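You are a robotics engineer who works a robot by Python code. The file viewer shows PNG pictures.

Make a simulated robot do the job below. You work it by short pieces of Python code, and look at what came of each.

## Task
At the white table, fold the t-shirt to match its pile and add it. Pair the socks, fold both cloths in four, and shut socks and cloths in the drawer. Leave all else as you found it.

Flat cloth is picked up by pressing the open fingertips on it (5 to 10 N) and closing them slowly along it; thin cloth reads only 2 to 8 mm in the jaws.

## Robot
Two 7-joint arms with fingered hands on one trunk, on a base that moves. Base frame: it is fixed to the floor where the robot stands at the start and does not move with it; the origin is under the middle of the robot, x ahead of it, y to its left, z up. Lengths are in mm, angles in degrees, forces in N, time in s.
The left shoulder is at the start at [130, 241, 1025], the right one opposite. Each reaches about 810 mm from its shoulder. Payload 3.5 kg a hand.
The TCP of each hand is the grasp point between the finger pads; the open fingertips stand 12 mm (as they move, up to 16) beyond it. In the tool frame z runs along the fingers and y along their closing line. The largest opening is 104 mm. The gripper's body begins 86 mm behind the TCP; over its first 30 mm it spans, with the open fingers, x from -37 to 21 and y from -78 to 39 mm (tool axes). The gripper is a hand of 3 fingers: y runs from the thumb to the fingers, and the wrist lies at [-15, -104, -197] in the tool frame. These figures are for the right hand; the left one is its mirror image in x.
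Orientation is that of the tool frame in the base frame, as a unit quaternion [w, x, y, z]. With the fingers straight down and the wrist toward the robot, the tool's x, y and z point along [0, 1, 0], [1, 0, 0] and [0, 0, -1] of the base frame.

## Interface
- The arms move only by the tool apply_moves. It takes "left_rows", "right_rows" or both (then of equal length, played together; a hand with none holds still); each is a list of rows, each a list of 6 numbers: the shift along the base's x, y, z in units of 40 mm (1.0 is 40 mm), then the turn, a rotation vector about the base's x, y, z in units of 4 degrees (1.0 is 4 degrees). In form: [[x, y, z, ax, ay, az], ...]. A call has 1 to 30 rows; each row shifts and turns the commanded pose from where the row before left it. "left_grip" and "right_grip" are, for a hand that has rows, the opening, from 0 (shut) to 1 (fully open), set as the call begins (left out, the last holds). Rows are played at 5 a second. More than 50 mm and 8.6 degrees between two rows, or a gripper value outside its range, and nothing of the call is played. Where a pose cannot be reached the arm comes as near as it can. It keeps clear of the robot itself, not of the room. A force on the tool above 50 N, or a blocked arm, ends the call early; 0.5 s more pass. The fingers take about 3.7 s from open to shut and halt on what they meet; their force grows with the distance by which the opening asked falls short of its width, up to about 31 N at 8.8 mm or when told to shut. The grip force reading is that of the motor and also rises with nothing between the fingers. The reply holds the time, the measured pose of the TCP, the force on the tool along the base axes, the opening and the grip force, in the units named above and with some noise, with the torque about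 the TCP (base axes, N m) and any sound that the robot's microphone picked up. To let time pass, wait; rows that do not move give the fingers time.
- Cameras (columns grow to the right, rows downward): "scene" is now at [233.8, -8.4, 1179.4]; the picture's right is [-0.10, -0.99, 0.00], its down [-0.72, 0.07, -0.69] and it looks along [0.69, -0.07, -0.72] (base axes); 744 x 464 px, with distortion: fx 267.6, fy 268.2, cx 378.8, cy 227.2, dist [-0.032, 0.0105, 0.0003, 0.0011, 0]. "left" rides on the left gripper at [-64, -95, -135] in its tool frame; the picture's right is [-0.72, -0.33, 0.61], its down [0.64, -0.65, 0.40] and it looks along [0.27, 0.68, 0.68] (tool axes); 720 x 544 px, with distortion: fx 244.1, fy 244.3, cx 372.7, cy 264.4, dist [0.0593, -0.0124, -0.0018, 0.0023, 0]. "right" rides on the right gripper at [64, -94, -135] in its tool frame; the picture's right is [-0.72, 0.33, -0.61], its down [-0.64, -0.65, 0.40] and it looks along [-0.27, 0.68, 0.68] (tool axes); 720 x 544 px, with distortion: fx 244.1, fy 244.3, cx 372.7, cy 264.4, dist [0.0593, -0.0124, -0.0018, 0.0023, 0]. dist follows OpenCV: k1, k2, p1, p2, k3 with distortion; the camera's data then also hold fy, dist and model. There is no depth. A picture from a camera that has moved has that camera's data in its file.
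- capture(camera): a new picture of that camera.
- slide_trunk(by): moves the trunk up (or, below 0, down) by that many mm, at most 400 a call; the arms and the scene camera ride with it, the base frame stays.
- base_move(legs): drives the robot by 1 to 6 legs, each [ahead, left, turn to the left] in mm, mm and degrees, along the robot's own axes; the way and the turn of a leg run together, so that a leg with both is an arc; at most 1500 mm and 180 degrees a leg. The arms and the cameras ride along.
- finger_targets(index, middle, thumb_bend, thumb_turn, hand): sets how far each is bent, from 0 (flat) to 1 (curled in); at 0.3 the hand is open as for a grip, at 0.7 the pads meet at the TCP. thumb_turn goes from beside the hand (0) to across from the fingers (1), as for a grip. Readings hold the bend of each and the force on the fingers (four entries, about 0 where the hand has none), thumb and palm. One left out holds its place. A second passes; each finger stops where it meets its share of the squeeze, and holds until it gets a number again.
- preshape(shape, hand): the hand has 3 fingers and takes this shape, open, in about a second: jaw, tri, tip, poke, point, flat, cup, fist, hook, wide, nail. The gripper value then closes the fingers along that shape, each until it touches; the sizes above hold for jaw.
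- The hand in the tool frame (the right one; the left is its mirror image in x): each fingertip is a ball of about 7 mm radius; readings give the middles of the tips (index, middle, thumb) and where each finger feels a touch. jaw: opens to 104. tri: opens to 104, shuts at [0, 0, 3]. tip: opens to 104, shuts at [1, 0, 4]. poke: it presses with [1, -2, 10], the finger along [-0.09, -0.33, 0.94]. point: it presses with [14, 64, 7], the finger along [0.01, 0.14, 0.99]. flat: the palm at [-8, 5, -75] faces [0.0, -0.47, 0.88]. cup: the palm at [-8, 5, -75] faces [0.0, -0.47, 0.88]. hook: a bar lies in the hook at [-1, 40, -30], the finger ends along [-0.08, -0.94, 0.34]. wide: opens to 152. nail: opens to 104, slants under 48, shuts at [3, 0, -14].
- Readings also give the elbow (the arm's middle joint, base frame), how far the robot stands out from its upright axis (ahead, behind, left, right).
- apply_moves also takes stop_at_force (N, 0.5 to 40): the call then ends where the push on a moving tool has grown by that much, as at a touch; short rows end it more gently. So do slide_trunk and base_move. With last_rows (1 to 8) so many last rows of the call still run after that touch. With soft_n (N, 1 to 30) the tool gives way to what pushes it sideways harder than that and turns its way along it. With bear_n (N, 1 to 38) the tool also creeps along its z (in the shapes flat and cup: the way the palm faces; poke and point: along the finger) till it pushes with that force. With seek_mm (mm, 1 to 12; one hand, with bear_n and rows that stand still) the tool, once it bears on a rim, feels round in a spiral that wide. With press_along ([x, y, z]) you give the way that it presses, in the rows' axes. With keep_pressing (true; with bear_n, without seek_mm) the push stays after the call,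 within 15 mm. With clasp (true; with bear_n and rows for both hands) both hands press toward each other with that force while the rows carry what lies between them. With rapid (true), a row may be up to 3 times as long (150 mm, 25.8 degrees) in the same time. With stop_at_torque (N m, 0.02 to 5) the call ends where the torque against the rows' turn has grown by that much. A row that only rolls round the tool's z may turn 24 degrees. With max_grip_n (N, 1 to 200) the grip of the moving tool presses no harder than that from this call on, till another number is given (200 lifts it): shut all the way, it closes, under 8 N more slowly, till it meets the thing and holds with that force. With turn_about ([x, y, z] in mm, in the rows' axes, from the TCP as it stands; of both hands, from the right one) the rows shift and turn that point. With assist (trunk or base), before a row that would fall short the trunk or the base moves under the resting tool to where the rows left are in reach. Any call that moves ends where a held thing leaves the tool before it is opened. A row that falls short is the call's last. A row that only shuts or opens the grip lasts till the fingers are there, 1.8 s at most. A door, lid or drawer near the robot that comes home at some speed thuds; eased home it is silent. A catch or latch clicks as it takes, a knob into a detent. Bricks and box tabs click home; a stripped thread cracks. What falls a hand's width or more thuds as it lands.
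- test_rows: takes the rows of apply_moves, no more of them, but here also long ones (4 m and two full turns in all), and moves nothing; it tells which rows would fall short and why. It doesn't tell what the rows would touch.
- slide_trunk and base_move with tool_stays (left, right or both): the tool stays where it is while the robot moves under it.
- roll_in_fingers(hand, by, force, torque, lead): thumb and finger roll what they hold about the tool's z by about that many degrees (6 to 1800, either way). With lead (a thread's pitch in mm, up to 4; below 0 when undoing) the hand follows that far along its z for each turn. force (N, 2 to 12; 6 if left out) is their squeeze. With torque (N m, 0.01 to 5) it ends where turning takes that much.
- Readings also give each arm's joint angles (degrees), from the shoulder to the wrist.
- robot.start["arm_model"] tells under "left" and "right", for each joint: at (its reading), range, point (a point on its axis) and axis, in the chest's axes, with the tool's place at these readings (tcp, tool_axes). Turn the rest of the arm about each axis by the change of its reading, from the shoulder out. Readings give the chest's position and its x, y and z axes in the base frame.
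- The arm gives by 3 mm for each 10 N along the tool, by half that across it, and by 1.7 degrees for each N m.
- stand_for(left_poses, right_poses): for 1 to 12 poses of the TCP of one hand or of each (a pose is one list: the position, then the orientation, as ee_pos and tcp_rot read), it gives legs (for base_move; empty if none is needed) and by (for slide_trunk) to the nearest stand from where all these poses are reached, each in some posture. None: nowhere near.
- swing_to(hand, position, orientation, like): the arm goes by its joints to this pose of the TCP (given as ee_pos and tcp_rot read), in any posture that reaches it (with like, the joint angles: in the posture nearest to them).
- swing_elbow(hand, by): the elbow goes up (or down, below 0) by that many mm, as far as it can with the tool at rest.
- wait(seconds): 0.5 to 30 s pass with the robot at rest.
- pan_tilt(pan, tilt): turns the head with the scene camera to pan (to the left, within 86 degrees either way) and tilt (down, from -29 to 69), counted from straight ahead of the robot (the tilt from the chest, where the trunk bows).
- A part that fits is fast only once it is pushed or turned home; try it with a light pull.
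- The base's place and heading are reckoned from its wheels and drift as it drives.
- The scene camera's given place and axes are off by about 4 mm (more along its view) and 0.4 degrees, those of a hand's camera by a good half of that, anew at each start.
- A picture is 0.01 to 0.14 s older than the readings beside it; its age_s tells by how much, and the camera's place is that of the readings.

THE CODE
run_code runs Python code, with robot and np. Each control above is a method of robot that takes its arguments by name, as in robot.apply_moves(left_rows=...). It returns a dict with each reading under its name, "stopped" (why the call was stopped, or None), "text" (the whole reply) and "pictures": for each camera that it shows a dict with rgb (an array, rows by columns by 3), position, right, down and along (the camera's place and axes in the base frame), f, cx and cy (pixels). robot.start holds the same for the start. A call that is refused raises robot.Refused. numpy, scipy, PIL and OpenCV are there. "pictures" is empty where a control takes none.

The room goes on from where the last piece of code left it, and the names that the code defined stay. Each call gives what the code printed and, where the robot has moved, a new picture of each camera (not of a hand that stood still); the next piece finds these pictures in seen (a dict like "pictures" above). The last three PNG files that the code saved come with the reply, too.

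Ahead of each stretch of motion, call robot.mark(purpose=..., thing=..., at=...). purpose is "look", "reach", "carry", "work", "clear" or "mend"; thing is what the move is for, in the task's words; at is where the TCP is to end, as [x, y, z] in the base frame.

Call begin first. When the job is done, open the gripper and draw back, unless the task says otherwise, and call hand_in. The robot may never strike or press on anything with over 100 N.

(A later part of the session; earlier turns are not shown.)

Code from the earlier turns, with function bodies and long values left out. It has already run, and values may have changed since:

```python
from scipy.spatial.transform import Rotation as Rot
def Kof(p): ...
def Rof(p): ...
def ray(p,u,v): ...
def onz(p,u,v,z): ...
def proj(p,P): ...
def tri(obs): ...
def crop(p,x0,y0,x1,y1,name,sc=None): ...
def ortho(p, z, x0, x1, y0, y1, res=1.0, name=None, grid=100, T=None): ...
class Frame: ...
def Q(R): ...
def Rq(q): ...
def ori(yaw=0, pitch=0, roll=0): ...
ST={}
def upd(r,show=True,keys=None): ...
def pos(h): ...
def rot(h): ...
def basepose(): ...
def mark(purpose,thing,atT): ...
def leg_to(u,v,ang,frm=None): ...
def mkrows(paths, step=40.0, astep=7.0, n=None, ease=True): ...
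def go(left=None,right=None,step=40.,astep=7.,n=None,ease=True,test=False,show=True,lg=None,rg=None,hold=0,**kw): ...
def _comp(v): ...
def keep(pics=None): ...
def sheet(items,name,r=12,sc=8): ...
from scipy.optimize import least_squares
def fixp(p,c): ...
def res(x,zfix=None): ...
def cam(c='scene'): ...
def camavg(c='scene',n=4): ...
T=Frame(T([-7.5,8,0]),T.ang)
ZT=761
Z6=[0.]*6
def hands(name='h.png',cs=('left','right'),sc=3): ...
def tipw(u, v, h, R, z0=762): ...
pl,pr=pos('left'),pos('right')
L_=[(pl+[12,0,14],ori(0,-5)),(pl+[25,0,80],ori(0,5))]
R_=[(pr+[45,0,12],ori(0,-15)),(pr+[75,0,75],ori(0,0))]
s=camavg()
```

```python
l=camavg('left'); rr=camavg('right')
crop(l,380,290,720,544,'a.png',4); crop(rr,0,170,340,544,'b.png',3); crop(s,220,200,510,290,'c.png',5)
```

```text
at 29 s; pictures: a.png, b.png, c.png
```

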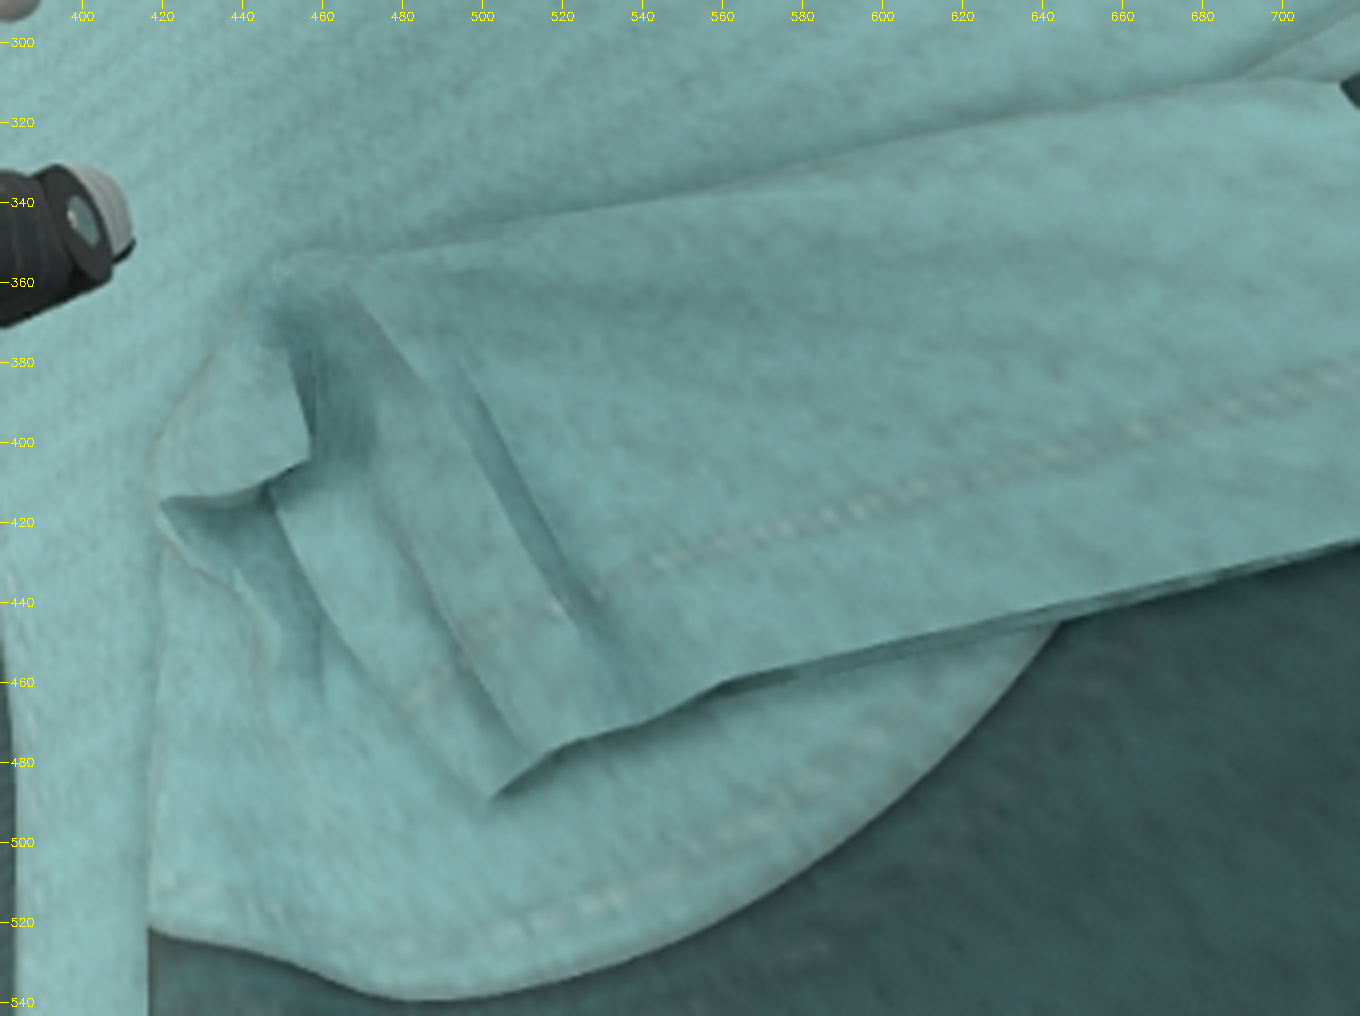

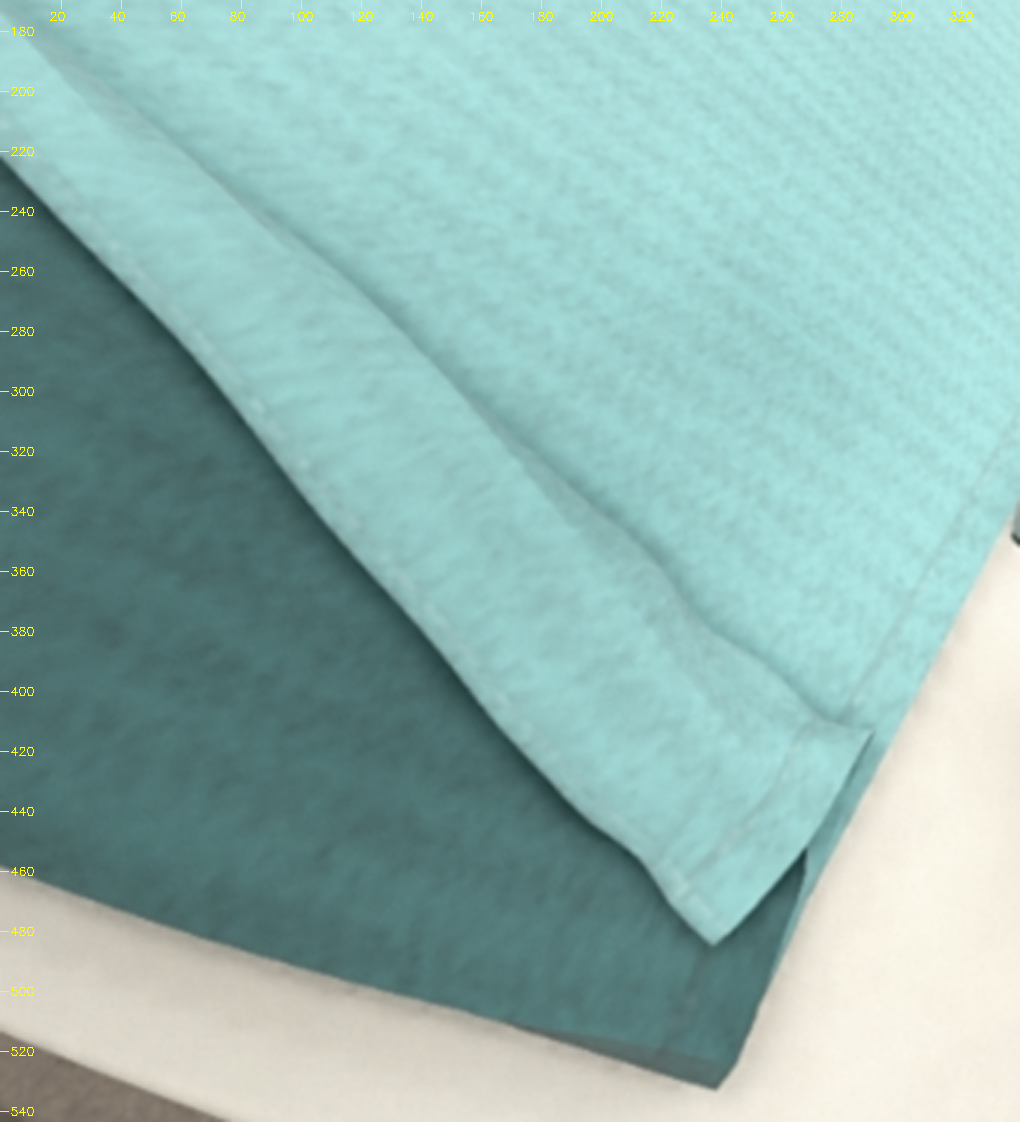

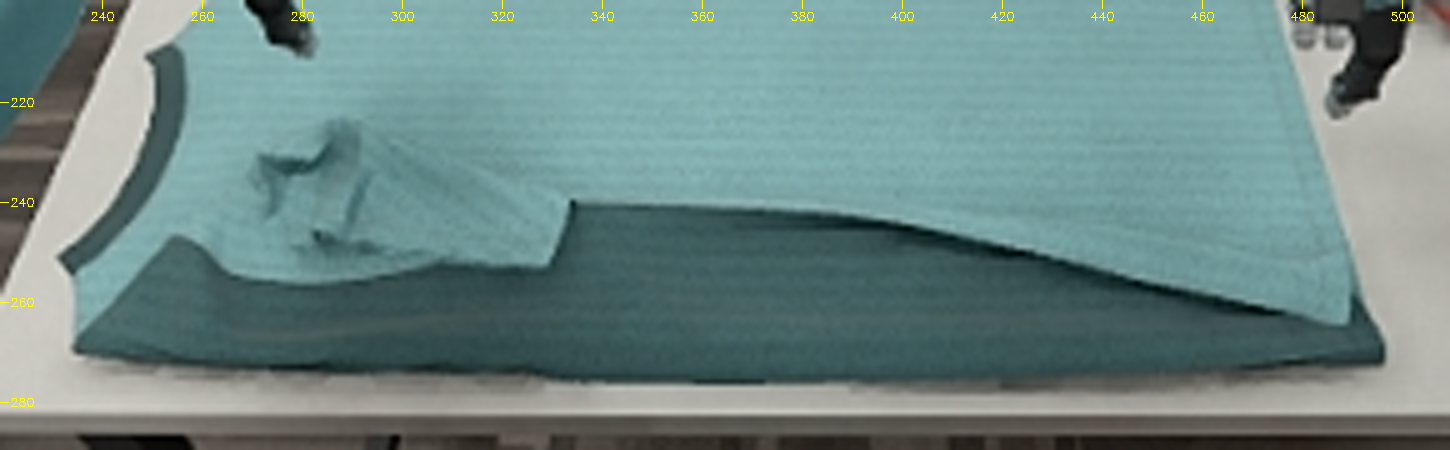

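```python
def triT(obs):
    X,e=tri(obs); return T.inv(X).round(1),e
crop(s,255,210,345,265,'a.png',14); crop(s,440,235,505,280,'b.png',18)
print('sleeve tip',triT([(l,502.5,489),(s,283,246)]))
print('bunch corner',triT([(l,419.5,414),(s,271,231)]))
print('bunch apex',triT([(l,455,353),(s,288,224)]))
print('shoulder',triT([(l,416.5,521),(s,255.5,247)]))
print('hem corner',triT([(rr,237,484),(s,489,264.3)]))
print('fold end',triT([(rr,238.5,532),(s,496,272)]))
print('far hem',triT([(rr,400,217),(s,467,174)]))
```

```text
sleeve tip (array([  93. , 1174.9,  790.6]), [5.9, 5.9])
bunch corner (array([ 149.3, 1218.3,  784.1]), [0.0, 0.0])
bunch apex (array([ 168. , 1166.2,  794.7]), [4.2, 4.2])
shoulder (array([  95.8, 1249.7,  782.2]), [1.8, 1.8])
hem corner (array([ 46. , 621.2, 774.1]), [0.8, 0.8])
fold end (array([ 27.8, 603.3, 765.9]), [0.7, 0.7])
far hem (array([422.4, 598.8, 766. ]), [1.1, 1.1])
at 29 s; pictures: a.png, b.png
```

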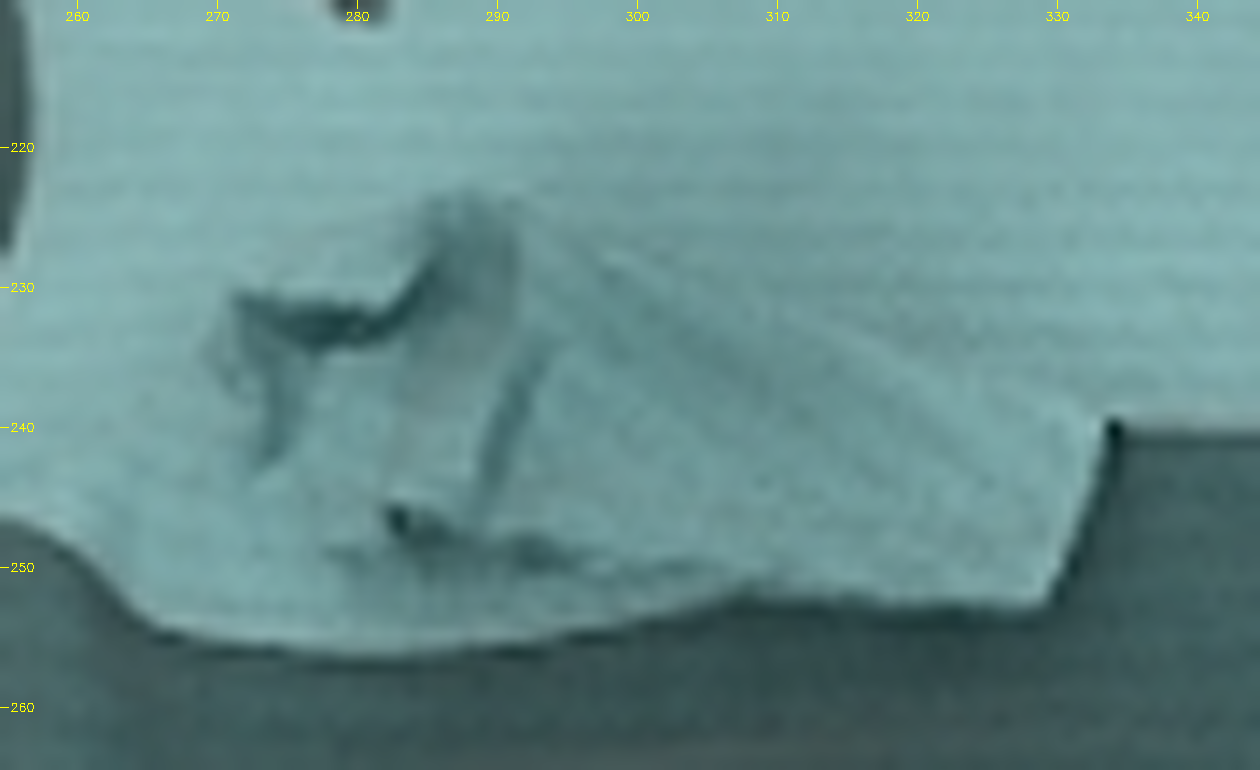

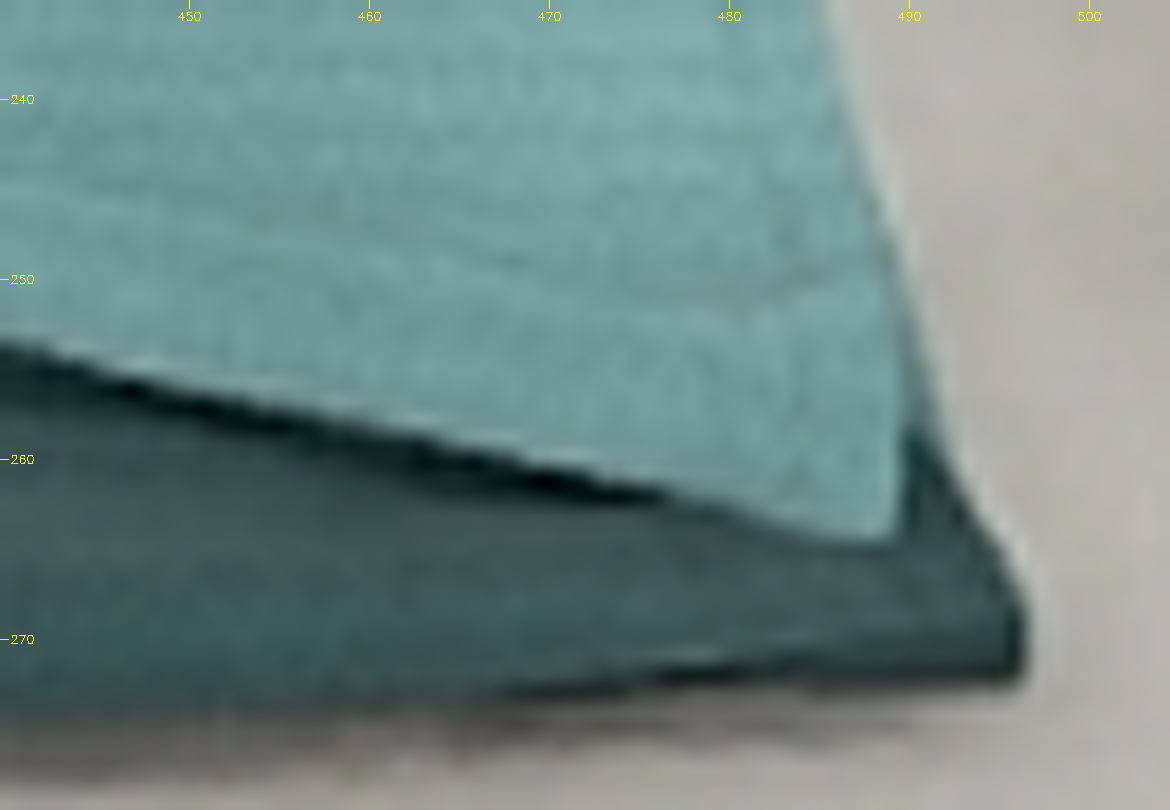

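```python
l0,r0=l,rr
for z in(770,776,782): print(z,T.inv(onz(l0,502.5,489,z)).round(),T.inv(onz(l0,560,460,z)).round(),T.inv(onz(l0,640,443,z)).round())
mark('mend','t-shirt',[100,1165,785])
r=go(left=[([102,1165,822],ori())],right=[([60,640,815],ori())],lg=.25,rg=0.25)
l=camavg('left'); rr=camavg('right')
crop(l,340,200,720,480,'a.png',4); crop(rr,140,170,480,480,'b.png',3)
```

```text
770 [  93. 1188.  770.] [  94. 1147.  770.] [  88. 1106.  770.]
776 [  93. 1186.  776.] [  94. 1146.  776.] [  88. 1106.  776.]
782 [  93. 1184.  782.] [  94. 1145.  782.] [  88. 1106.  782.]
t 30.7 stopped: None
  left T [ 102.6 1164.5  822.2] F [-0.2, 0.9, -0.1] gap 25.2 gf 0.0 elb [-259. 1287. 1002.] q [33.9, 29.7, -31.4, 88.1, 21.7, -65.1, 28.7]
  right T [ 59.5 639.8 815.5] F [-0.3, 0.3, 0.7] gap 25.6 gf 0.0 elb [-292.  491. 1014.] q [28.9, 39.6, -36.0, 98.2, 23.1, -63.0, 37.6]
  > left joints allow a turn about the tool's z of: [90.0, -110.0]
  > right joints allow a turn about the tool's z of: [140.0, -110.0]
at 31 s; pictures: scene, right, left, a.png, b.png
```

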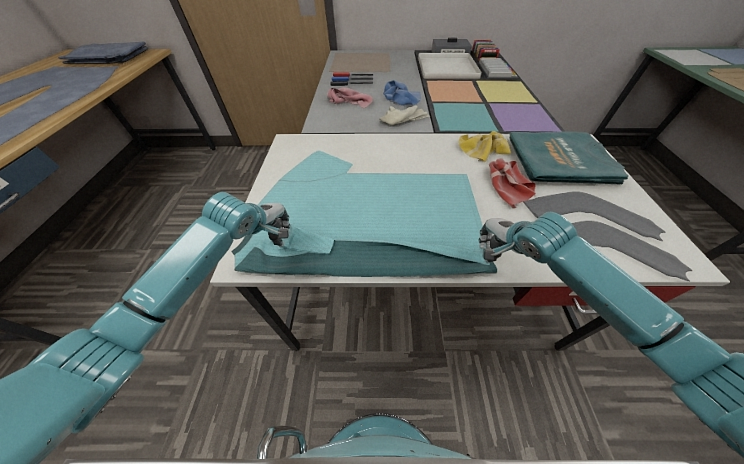

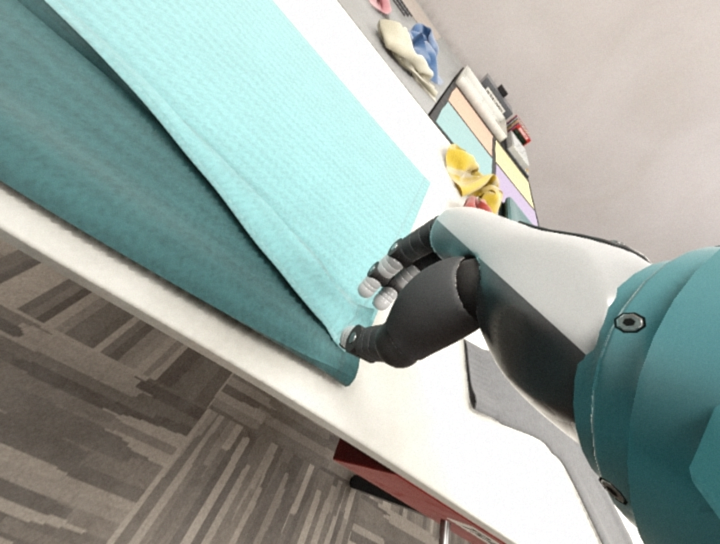

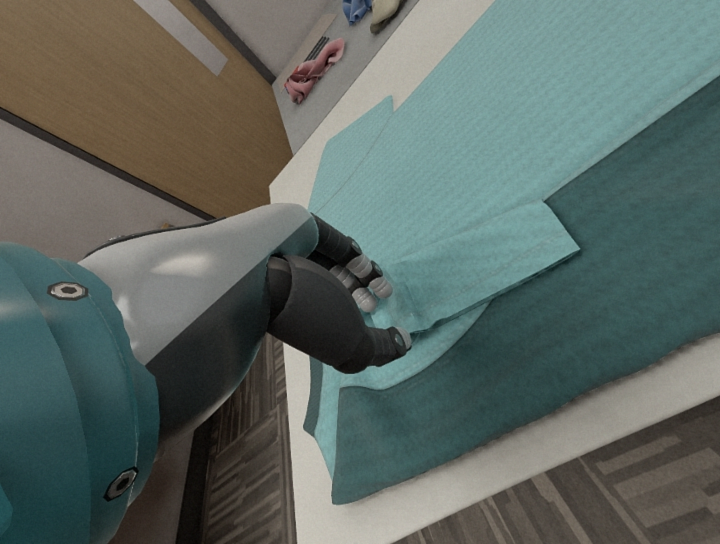

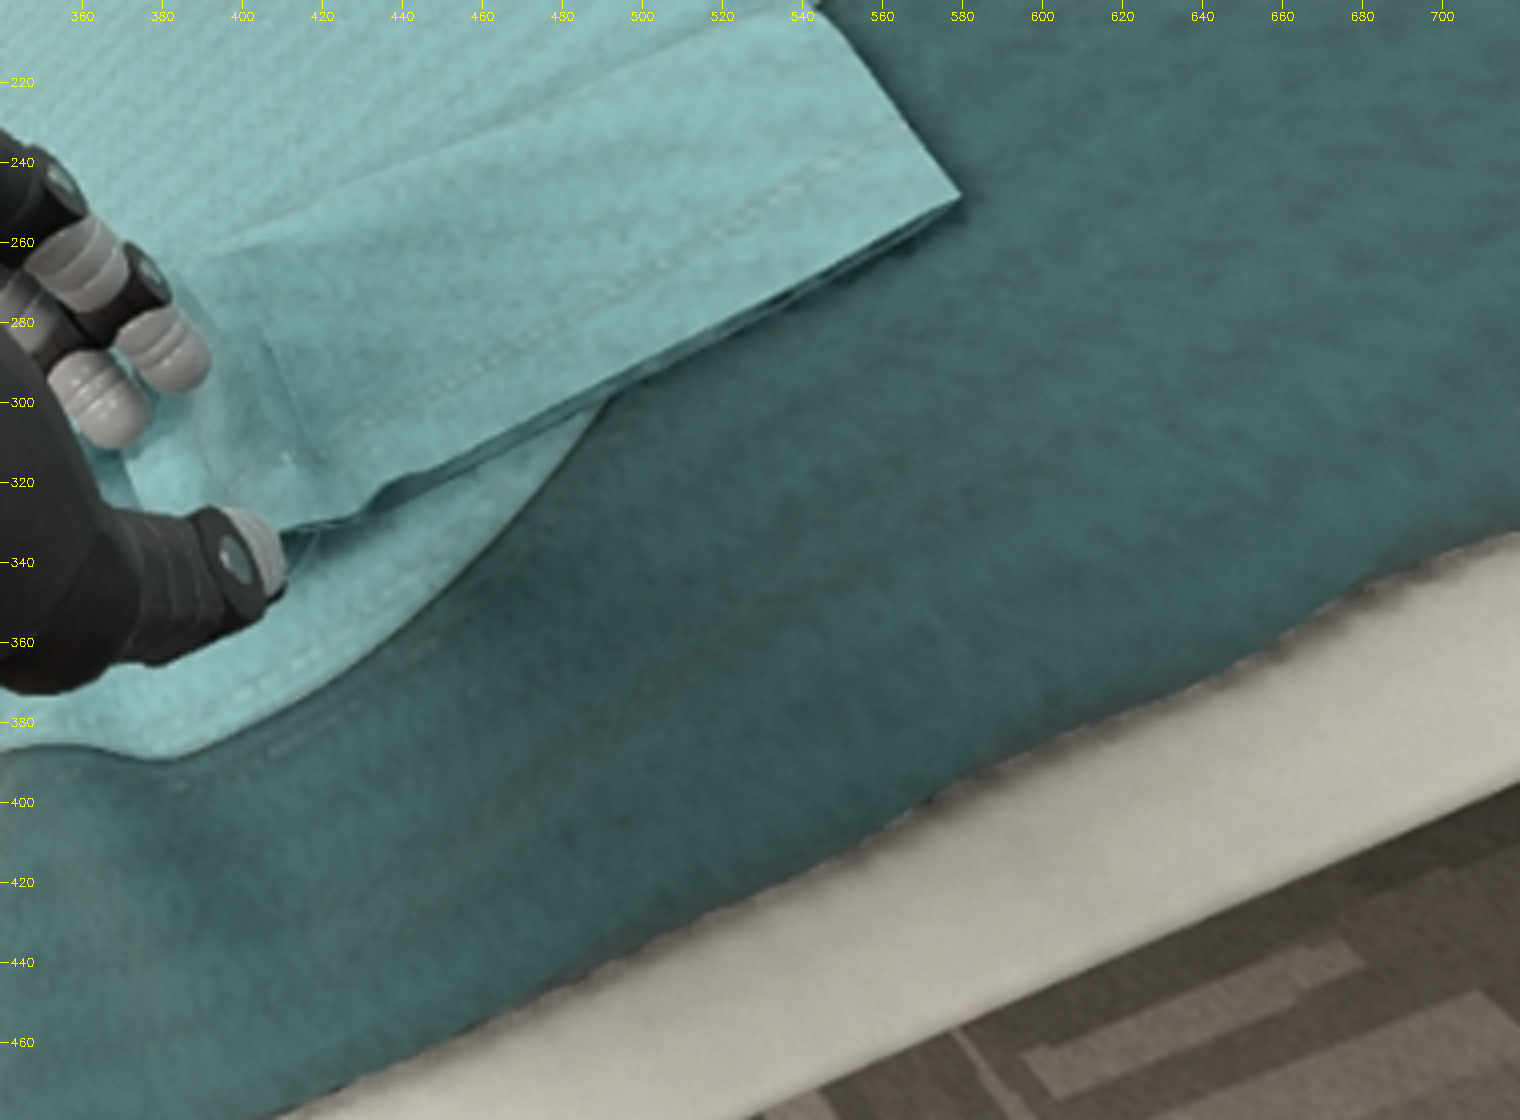

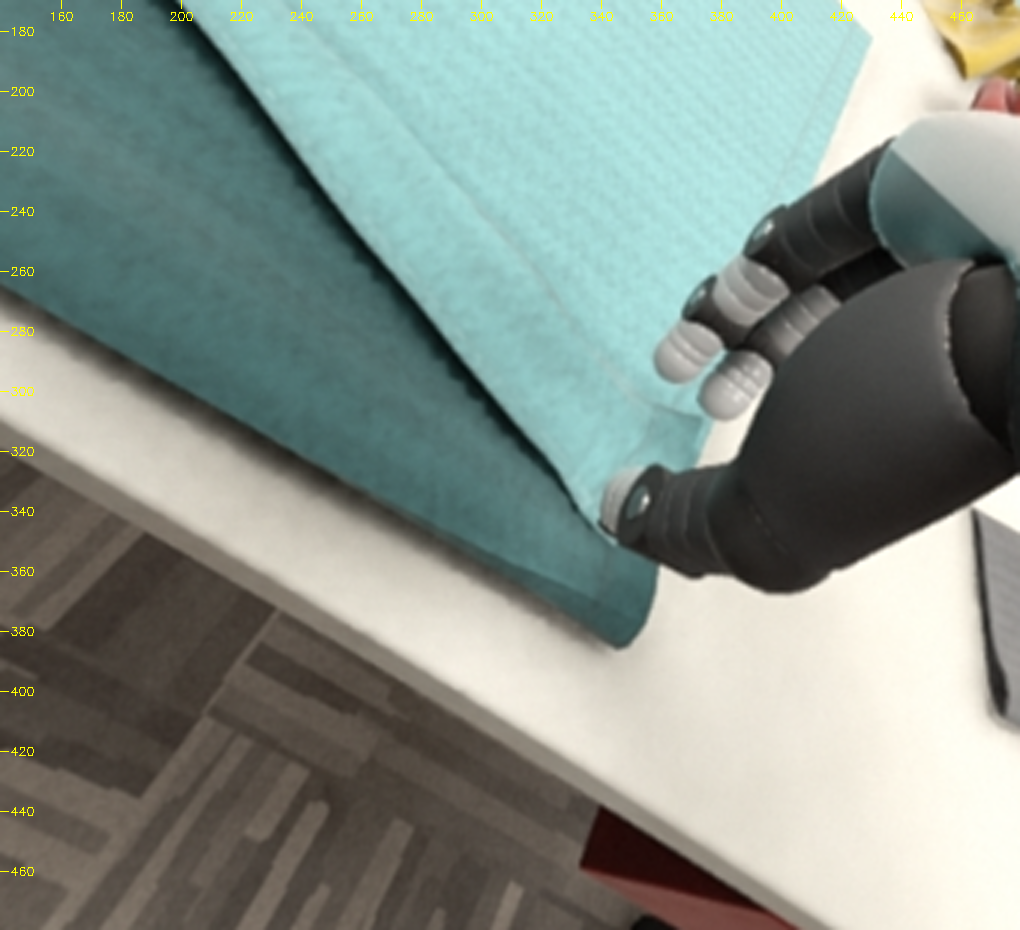

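```python
print('pleat',triT([(l0,558,460),(l,436,320.5)]))
print('pleat stitch',triT([(l0,520,442),(l,411,314)]))
print('shoulder',triT([(l0,416.5,521),(l,339,389)]))
print('seam x cuff',triT([(l0,644,445),(l,492,298)]))
def curve3(pa,ptsa,pb,ptsb,zs=np.arange(755,810,.5)):
    B=np.array(ptsb,float); B=np.vstack([np.linspace(B[i],B[i+1],60) for i in range(len(B)-1)])
    for u,v in ptsa:
        X=np.array([onz(pa,u,v,z) for z in zs]); uv=proj(pb,X)
        d=np.linalg.norm(uv[:,None]-B[None],axis=2).min(1); i=d.argmin(); print((u,v),T.inv(X[i]).round(1),round(d[i],1))
print('hem edge')
curve3(r0,[(213,455),(187,437),(150,393),(100,332),(50,269)],rr,[(342,350),(332,338),(326,326),(298,295),(266,256),(240,222),(208,180),(196,168)])
print('seam on flap')
curve3(l0,[(450,528),(485,539),(540,532),(600,500)],l,[(339,389),(355,385),(381,389.5),(400,383),(430,365),(460,337),(492,298)])
print('cuff')
curve3(l0,[(518,477),(540,469),(600,452),(660,440),(715,425)],l,[(410,332),(428,328),(436,320.5),(446,317),(492,295),(579,248)])
```

```text
pleat (array([  94.3, 1146.1,  779.8]), [0.0, 0.0])
pleat stitch (array([ 107. , 1158.1,  788.1]), [0.6, 0.6])
shoulder (array([  95.9, 1253.8,  780.5]), [0.7, 0.7])
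seam x cuff (array([  87.2, 1104.5,  772. ]), [0.7, 0.7])
hem edge
(213, 455) [ 53.  646.4 776.5] 0.2
(187, 437) [ 55.1 667.  780.5] 0.3
(150, 393) [ 65.1 700.5 778. ] 0.1
(100, 332) [ 79.2 745.2 777.5] 0.2
(50, 269) [ 94.1 789.8 775. ] 0.1
seam on flap
(450, 528) [  87.  1232.1  775.5] 0.1
(485, 539) [  77.2 1213.9  770.5] 0.2
(540, 532) [  72.3 1179.1  773. ] 0.1
(600, 500) [  75.3 1140.7  775.5] 0.3
cuff
(518, 477) [  94.1 1169.5  789.5] 4.3
(540, 469) [  93.9 1157.7  781. ] 0.1
(600, 452) [  90.9 1124.9  777. ] 0.2
(660, 440) [  86.6 1098.   776.5] 0.1
(715, 425) [  84.3 1075.3  776. ] 0.0
at 31 s; pictures: none, as the robot has not moved
```

```python
mark('mend','t-shirt',[104,1163,783])
go(left=[([104,1163,783],ori())],right=[([66,652,783],ori())],step=20,show=False)
r=upd(robot.apply_moves(left_rows=[Z6]*6,right_rows=[Z6]*6,left_grip=0,right_grip=0))
r=go(left=[([116,1163,812],ori())],right=[([80,652,803],ori())],step=15)
hands()
```

```text
t 34.1 stopped: None
  left T [ 103.3 1163.2  783.7] F [-0.2, 0.7, 0.5] gap 0.0 gf 30.7 elb [-263. 1276.  994.] q [32.6, 27.3, -32.5, 81.7, 19.1, -59.0, 28.3]
  right T [ 66.5 652.9 782.3] F [0.6, 0.6, 1.2] gap 0.0 gf 31.0 elb [-287.  510. 1002.] q [29.1, 35.3, -37.9, 91.3, 20.3, -58.4, 36.7]
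  > left_mean force: [-0.14, 0.46, 0.1]
  > right_mean force: [-0.04, 0.46, 0.97]
  > left joints allow a turn about the tool's z of: [80.0, -100.0]
  > right joints allow a turn about the tool's z of: [120.0, -100.0]
t 35.2 stopped: None
  left T [ 116.7 1162.8  811.9] F [-0.2, 0.6, -0.2] gap 0.0 gf 31.0 elb [-249. 1276. 1002.] q [35.9, 27.4, -31.8, 82.4, 21.5, -62.5, 27.0]
  right T [ 79.3 651.7 803. ] F [-0.1, -0.1, 0.3] gap 0.0 gf 31.0 elb [-275.  511. 1008.] q [32.1, 35.0, -37.5, 91.3, 22.0, -61.8, 35.6]
  > left joints allow a turn about the tool's z of: [80.0, -100.0]
  > right joints allow a turn about the tool's z of: [120.0, -100.0]
at 35 s; pictures: scene, right, left, h.png
```

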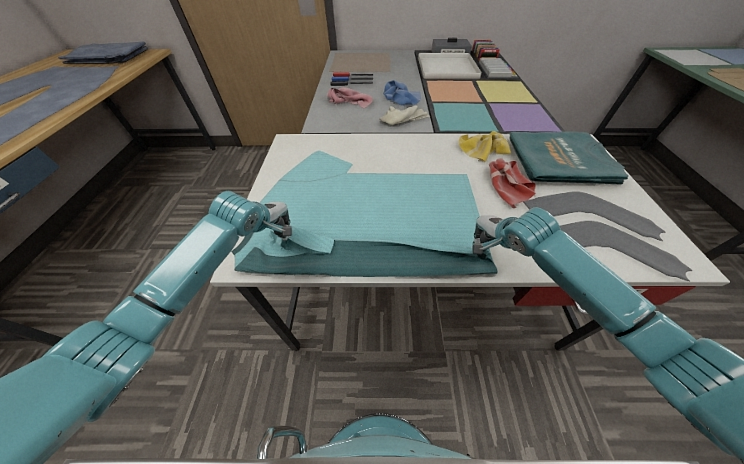

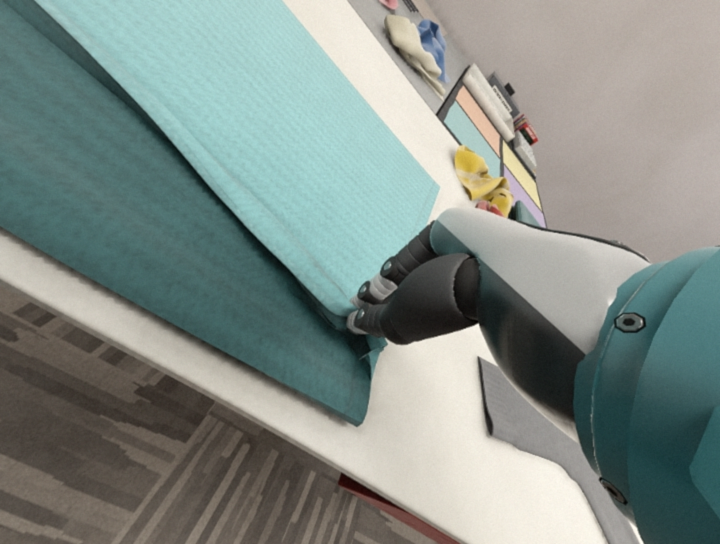

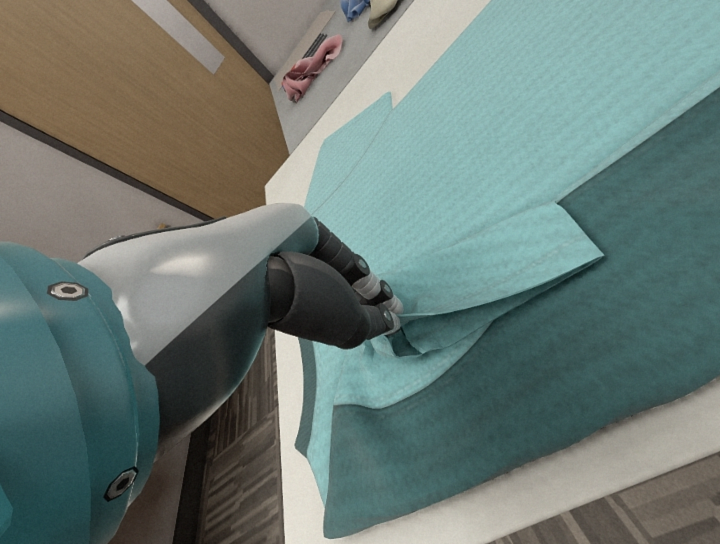

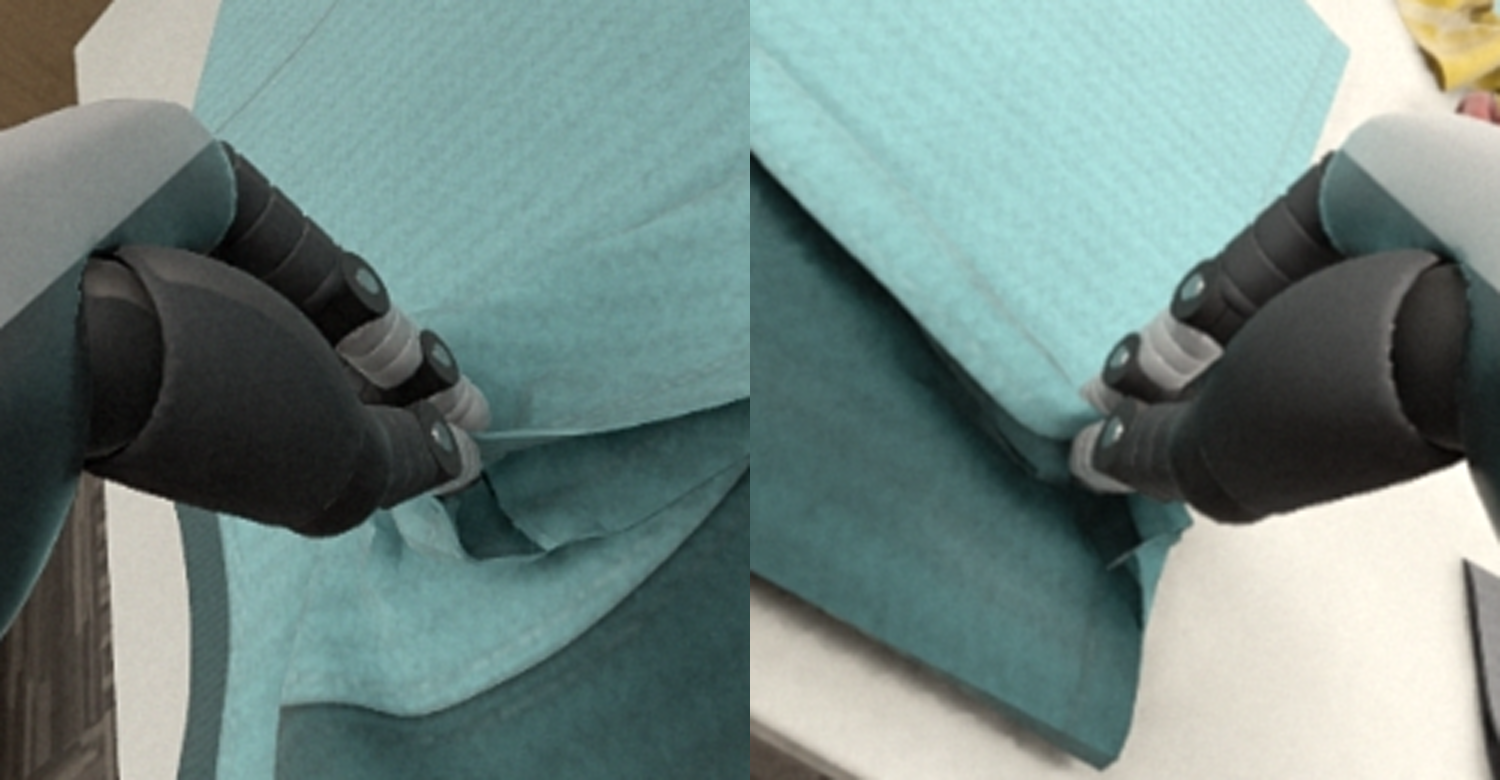

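```python
AM=robot.start['arm_model']
def fk(h,q):
    m=AM[h]; R=np.eye(3); t=np.zeros(3); pts=[]
    for i in range(7):
        a=np.array(m['axis'][i]); a=a/np.linalg.norm(a); p=np.array(m['point'][i]); pts.append(R@p+t)
        Ri=Rot.from_rotvec(a*np.radians(q[i]-m['at'][i])).as_matrix()
        t=t+R@(p-Ri@p); R=R@Ri
    return R@np.array(m['tcp'])+t, R@np.array(m['tool_axes']).T, pts
def chest(zc,b):
    x=np.interp(zc,[905,1030.8,1230.7,1340,1700],[154,111,39.2,0,0]); pt=np.interp(zc,[905,1030.8,1230.7,1340,1700],[25.3,17.96,6.2,0,0])
    Rz=Rot.from_euler('z',b[2],degrees=True).as_matrix()
    return np.array([b[0],b[1],0])+Rz@np.array([x,0,zc]), Rz@Rot.from_euler('y',pt,degrees=True).as_matrix()
def ik(h,p,R,zc=None,b=None,q0=None):
    zc=ST['chest position'][2] if zc is None else zc; b=basepose() if b is None else b
    c,Rc=chest(zc,b); pc=Rc.T@(np.array(p,float)-c); Rt=Rc.T@R
    q0=np.array(ST[h+'_joint angles'] if q0 is None else q0,float); rg=np.array(AM[h]['range'])+[3,-3]
    def f(q):
        a,Ra,_=fk(h,q); return np.r_[a-pc,200*Rot.from_matrix(Ra@Rt.T).as_rotvec(),0.01*(q-q0)]
    so=least_squares(f,np.clip(q0,rg[:,0]+.1,rg[:,1]-.1),bounds=(rg[:,0],rg[:,1]))
    a,Ra,pts=fk(h,so.x)
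    return round(float(np.linalg.norm(so.fun[:6])),1),so.x.round(),(Rc@pts[3]+c).round()
print(ik('left',pos('left'),rot('left')))
for zc in(1230,1160,1100):
    for pt in(0,10):
        print(zc,pt,ik('left',[548,1135,772],ori(0,pt),zc,[-215,905,0]),ik('right',[415,625,772],ori(0,pt),zc,[-215,905,0]))
mark('mend','t-shirt',pos('left'))
r=upd(robot.base_move(legs=[leg_to(-215,905,0)],tool_stays='both')); print(basepose())
```

```text
(0.0, array([ 36.,  27., -32.,  83.,  21., -63.,  28.]), array([-249., 1279., 1001.]))
1230 0 (59.4, array([ 66.,   2., -25.,  11.,  18., -25.,   8.]), array([ 117., 1146., 1097.])) (0.0, array([ 46.,  25., -39.,  58.,  29., -48.,  21.]), array([  42.,  556., 1025.]))
1230 10 (44.9, array([ 64.,   3., -30.,  11.,  18., -16.,  13.]), array([ 112., 1146., 1087.])) (0.0, array([ 39.,  28., -39.,  66.,  19., -39.,  30.]), array([  13.,  541., 1009.]))
1160 0 (16.9, array([ 77.,   3., -31.,  11.,  27., -36.,   5.]), array([ 156., 1147., 1059.])) (0.0, array([ 47.,  32., -36.,  80.,  29., -63.,  26.]), array([ 46., 518., 959.]))
1160 10 (0.0, array([ 70.,   6., -33.,  22.,  24., -32.,  11.]), array([ 143., 1163., 1027.])) (0.0, array([ 40.,  35., -35.,  87.,  20., -53.,  33.]), array([ 18., 506., 945.]))
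1100 0 (0.0, array([ 76.,  10., -32.,  38.,  25., -57.,  12.]), array([ 166., 1185.,  975.])) (0.0, array([ 51.,  36., -33.,  93.,  31., -74.,  29.]), array([ 61., 498., 909.]))
1100 10 (0.0, array([ 66.,  15., -32.,  55.,  20., -53.,  20.]), array([ 138., 1211.,  933.])) (0.0, array([ 44.,  39., -31., 100.,  24., -64.,  34.]), array([ 32., 486., 896.]))
t 40.7 stopped: None
  left T [ 114.6 1162.7  811.1] F [-0.4, 0.5, -0.3] gap 0.0 gf 30.9 elb [-199. 1364. 1026.] q [-12.1, 49.4, -22.0, 133.8, 6.0, -65.7, 50.3]
  right T [ 77.6 651.3 802.9] F [-0.2, 0.1, -0.1] gap 0.0 gf 31.3 elb [-197.  420. 1049.] q [-12.2, 55.9, -33.2, 137.2, -3.5, -66.0, 63.5]
[-2.19154519e+02  9.01891250e+02 -2.31668155e-01]
at 41 s; pictures: scene
```

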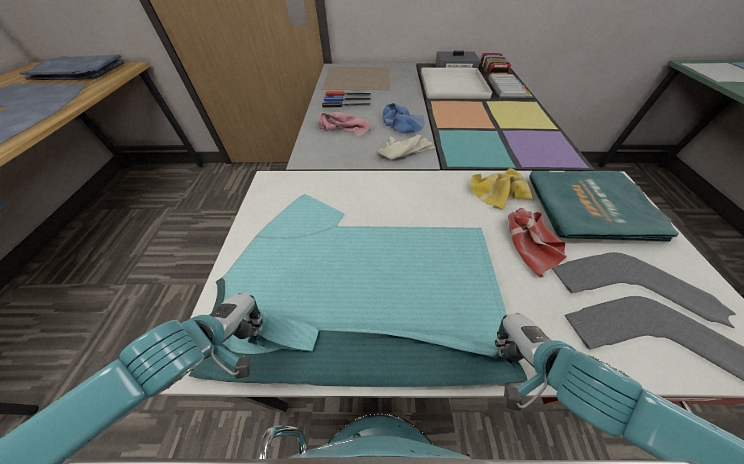

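```python
from scipy.ndimage import map_coordinates, gaussian_filter1d
TW,TD=1347.5,694.
def register(p,apply=True,rng=25,edges='nflr'):
    global T
    g=p['rgb'].astype(float); gmin=g.min(2); obs=[]
    E={'n':[((0,v),(-1,0)) for v in np.arange(30,TW-20,25)],'f':[((TD,v),(1,0)) for v in np.arange(30,TW-20,25)],
       'l':[((u,TW),(0,1)) for u in np.arange(30,TD-20,20)],'r':[((u,0),(0,-1)) for u in np.arange(30,TD-20,20)]}
    t=np.arange(-rng,rng+.1,.5)
    for e in edges:
        for (c,n) in E[e]:
            Pp=np.c_[c[0]+n[0]*t,c[1]+n[1]*t,np.full(len(t),ZT-.5)]; uv=proj(p,T(Pp))
            if uv.min()<2 or uv[:,0].max()>g.shape[1]-3 or uv[:,1].max()>g.shape[0]-3: continue
            pr=map_coordinates(gmin,[uv[:,1],uv[:,0]],order=1)
            if pr[:6].mean()<140 or pr[:10].std()>6: continue
            d=-gaussian_filter1d(pr,2,order=1); 
            idx=[i for i in range(3,len(t)-3) if d[i]>=d[i-1] and d[i]>d[i+1] and d[i]>max(1.5,.3*d.max())]
            if not idx: continue
            obs.append((e,np.array(c),np.array(n),t[idx[0]]))
    def f(x):
        return np.array([n@(x[:2]+np.radians(x[2])*np.array([-(c[1]-TW/2),c[0]-TD/2]))-d for e,c,n,d in obs]+[x[0]*.01,x[1]*.01,x[2]*.1])
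    so=least_squares(f,np.zeros(3),loss='cauchy',f_scale=1.5); x=so.x
    print('reg',x.round(2),{e:(sum(o[0]==e for o in obs),round(float(np.median([r for o,r in zip(obs,so.fun) if o[0]==e] or [0])),1)) for e in edges})
    if apply:
        cw=T([TD/2+x[0],TW/2+x[1],0]); ang=T.ang+x[2]
        T=Frame(cw-Rot.from_euler('z',ang,degrees=True).apply([TD/2,TW/2,0]),ang)
s=camavg(); register(s)
ortho(s,ZT+4,-100,720,-20,1400,0.95,'a.png',T=T,grid=50); print(pos('left'),pos('right'),basepose())
```

```text
reg [ 0.23  0.08 -0.14] {'n': (9, -2.8), 'f': (32, -0.1), 'l': (26, -0.3), 'r': (8, -2.3)}
[ 113.18625604 1162.03784441  811.1       ] [ 77.39166287 650.53449438 802.9       ] [-2.19955738e+02  9.00383355e+02 -8.69121112e-02]
at 41 s; pictures: a.png
```

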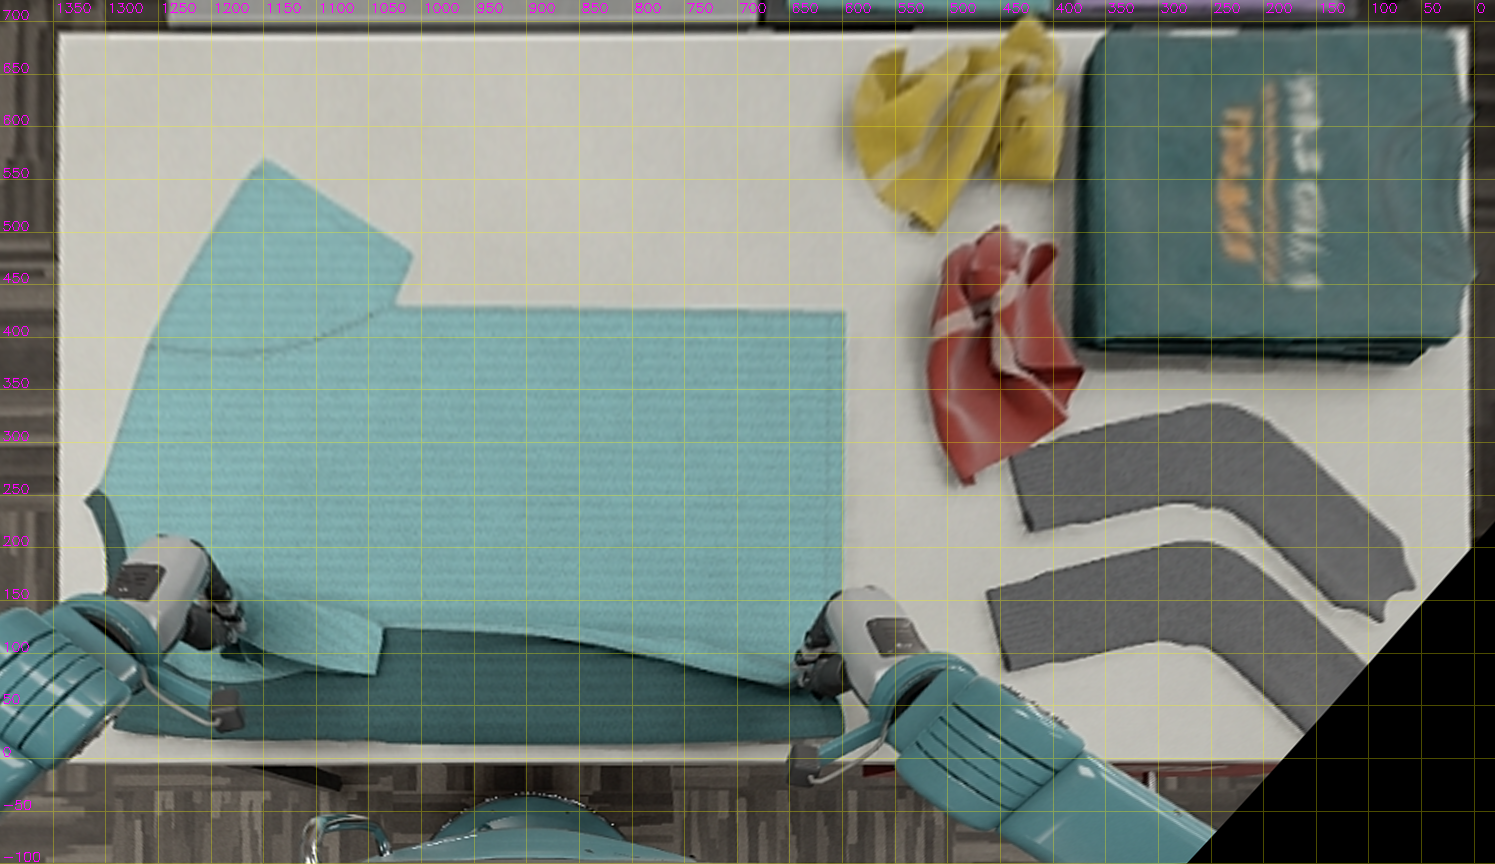

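```python
L_=[tipw(190,1150,72,ori(0,-12)),tipw(245,1142,45,ori(0,-22)),tipw(266,1138,16,ori(0,-28))]
R_=[tipw(104,650,42,ori(0,-12)),tipw(122,650,32,ori(0,-22)),tipw(132,650,14,ori(0,-28))]
mark('mend','t-shirt',L_[-1][0])
go(left=L_,right=R_,test=True)
r=go(left=L_,right=R_,step=25)
s=camavg(); ortho(s,ZT+6,-100,650,500,1400,0.7,'a.png',T=T,grid=50); hands()
```

```text
TEST 6 every row is in reach
left fingertips at the last pose, as now bent (base frame): [[561.0, 665.0, 784.0], [554.0, 681.0, 785.0], [553.0, 671.0, 788.0]]
right fingertips at the last pose, as now bent (base frame): [[578.0, 172.0, 781.0], [581.0, 154.0, 783.0], [573.0, 164.0, 785.0]]
t 44.4 stopped: None
  left T [ 270.5 1139.   787.8] F [-0.8, -0.2, 0.2] gap 0.0 gf 31.0 elb [  10. 1256. 1007.] q [39.0, 25.5, -34.1, 78.9, 33.8, -87.0, 24.5]
  right T [136.4 650.2 786.4] F [0.6, 0.6, 0.9] gap 0.0 gf 30.8 elb [ -85.  464. 1010.] q [19.7, 43.4, -36.4, 112.3, 36.8, -87.4, 41.2]
  > left joints allow a turn about the tool's z of: [70.0, -80.0]
  > right joints allow a turn about the tool's z of: [140.0, -190.0]
at 45 s; pictures: scene, right, left, a.png, h.png
```

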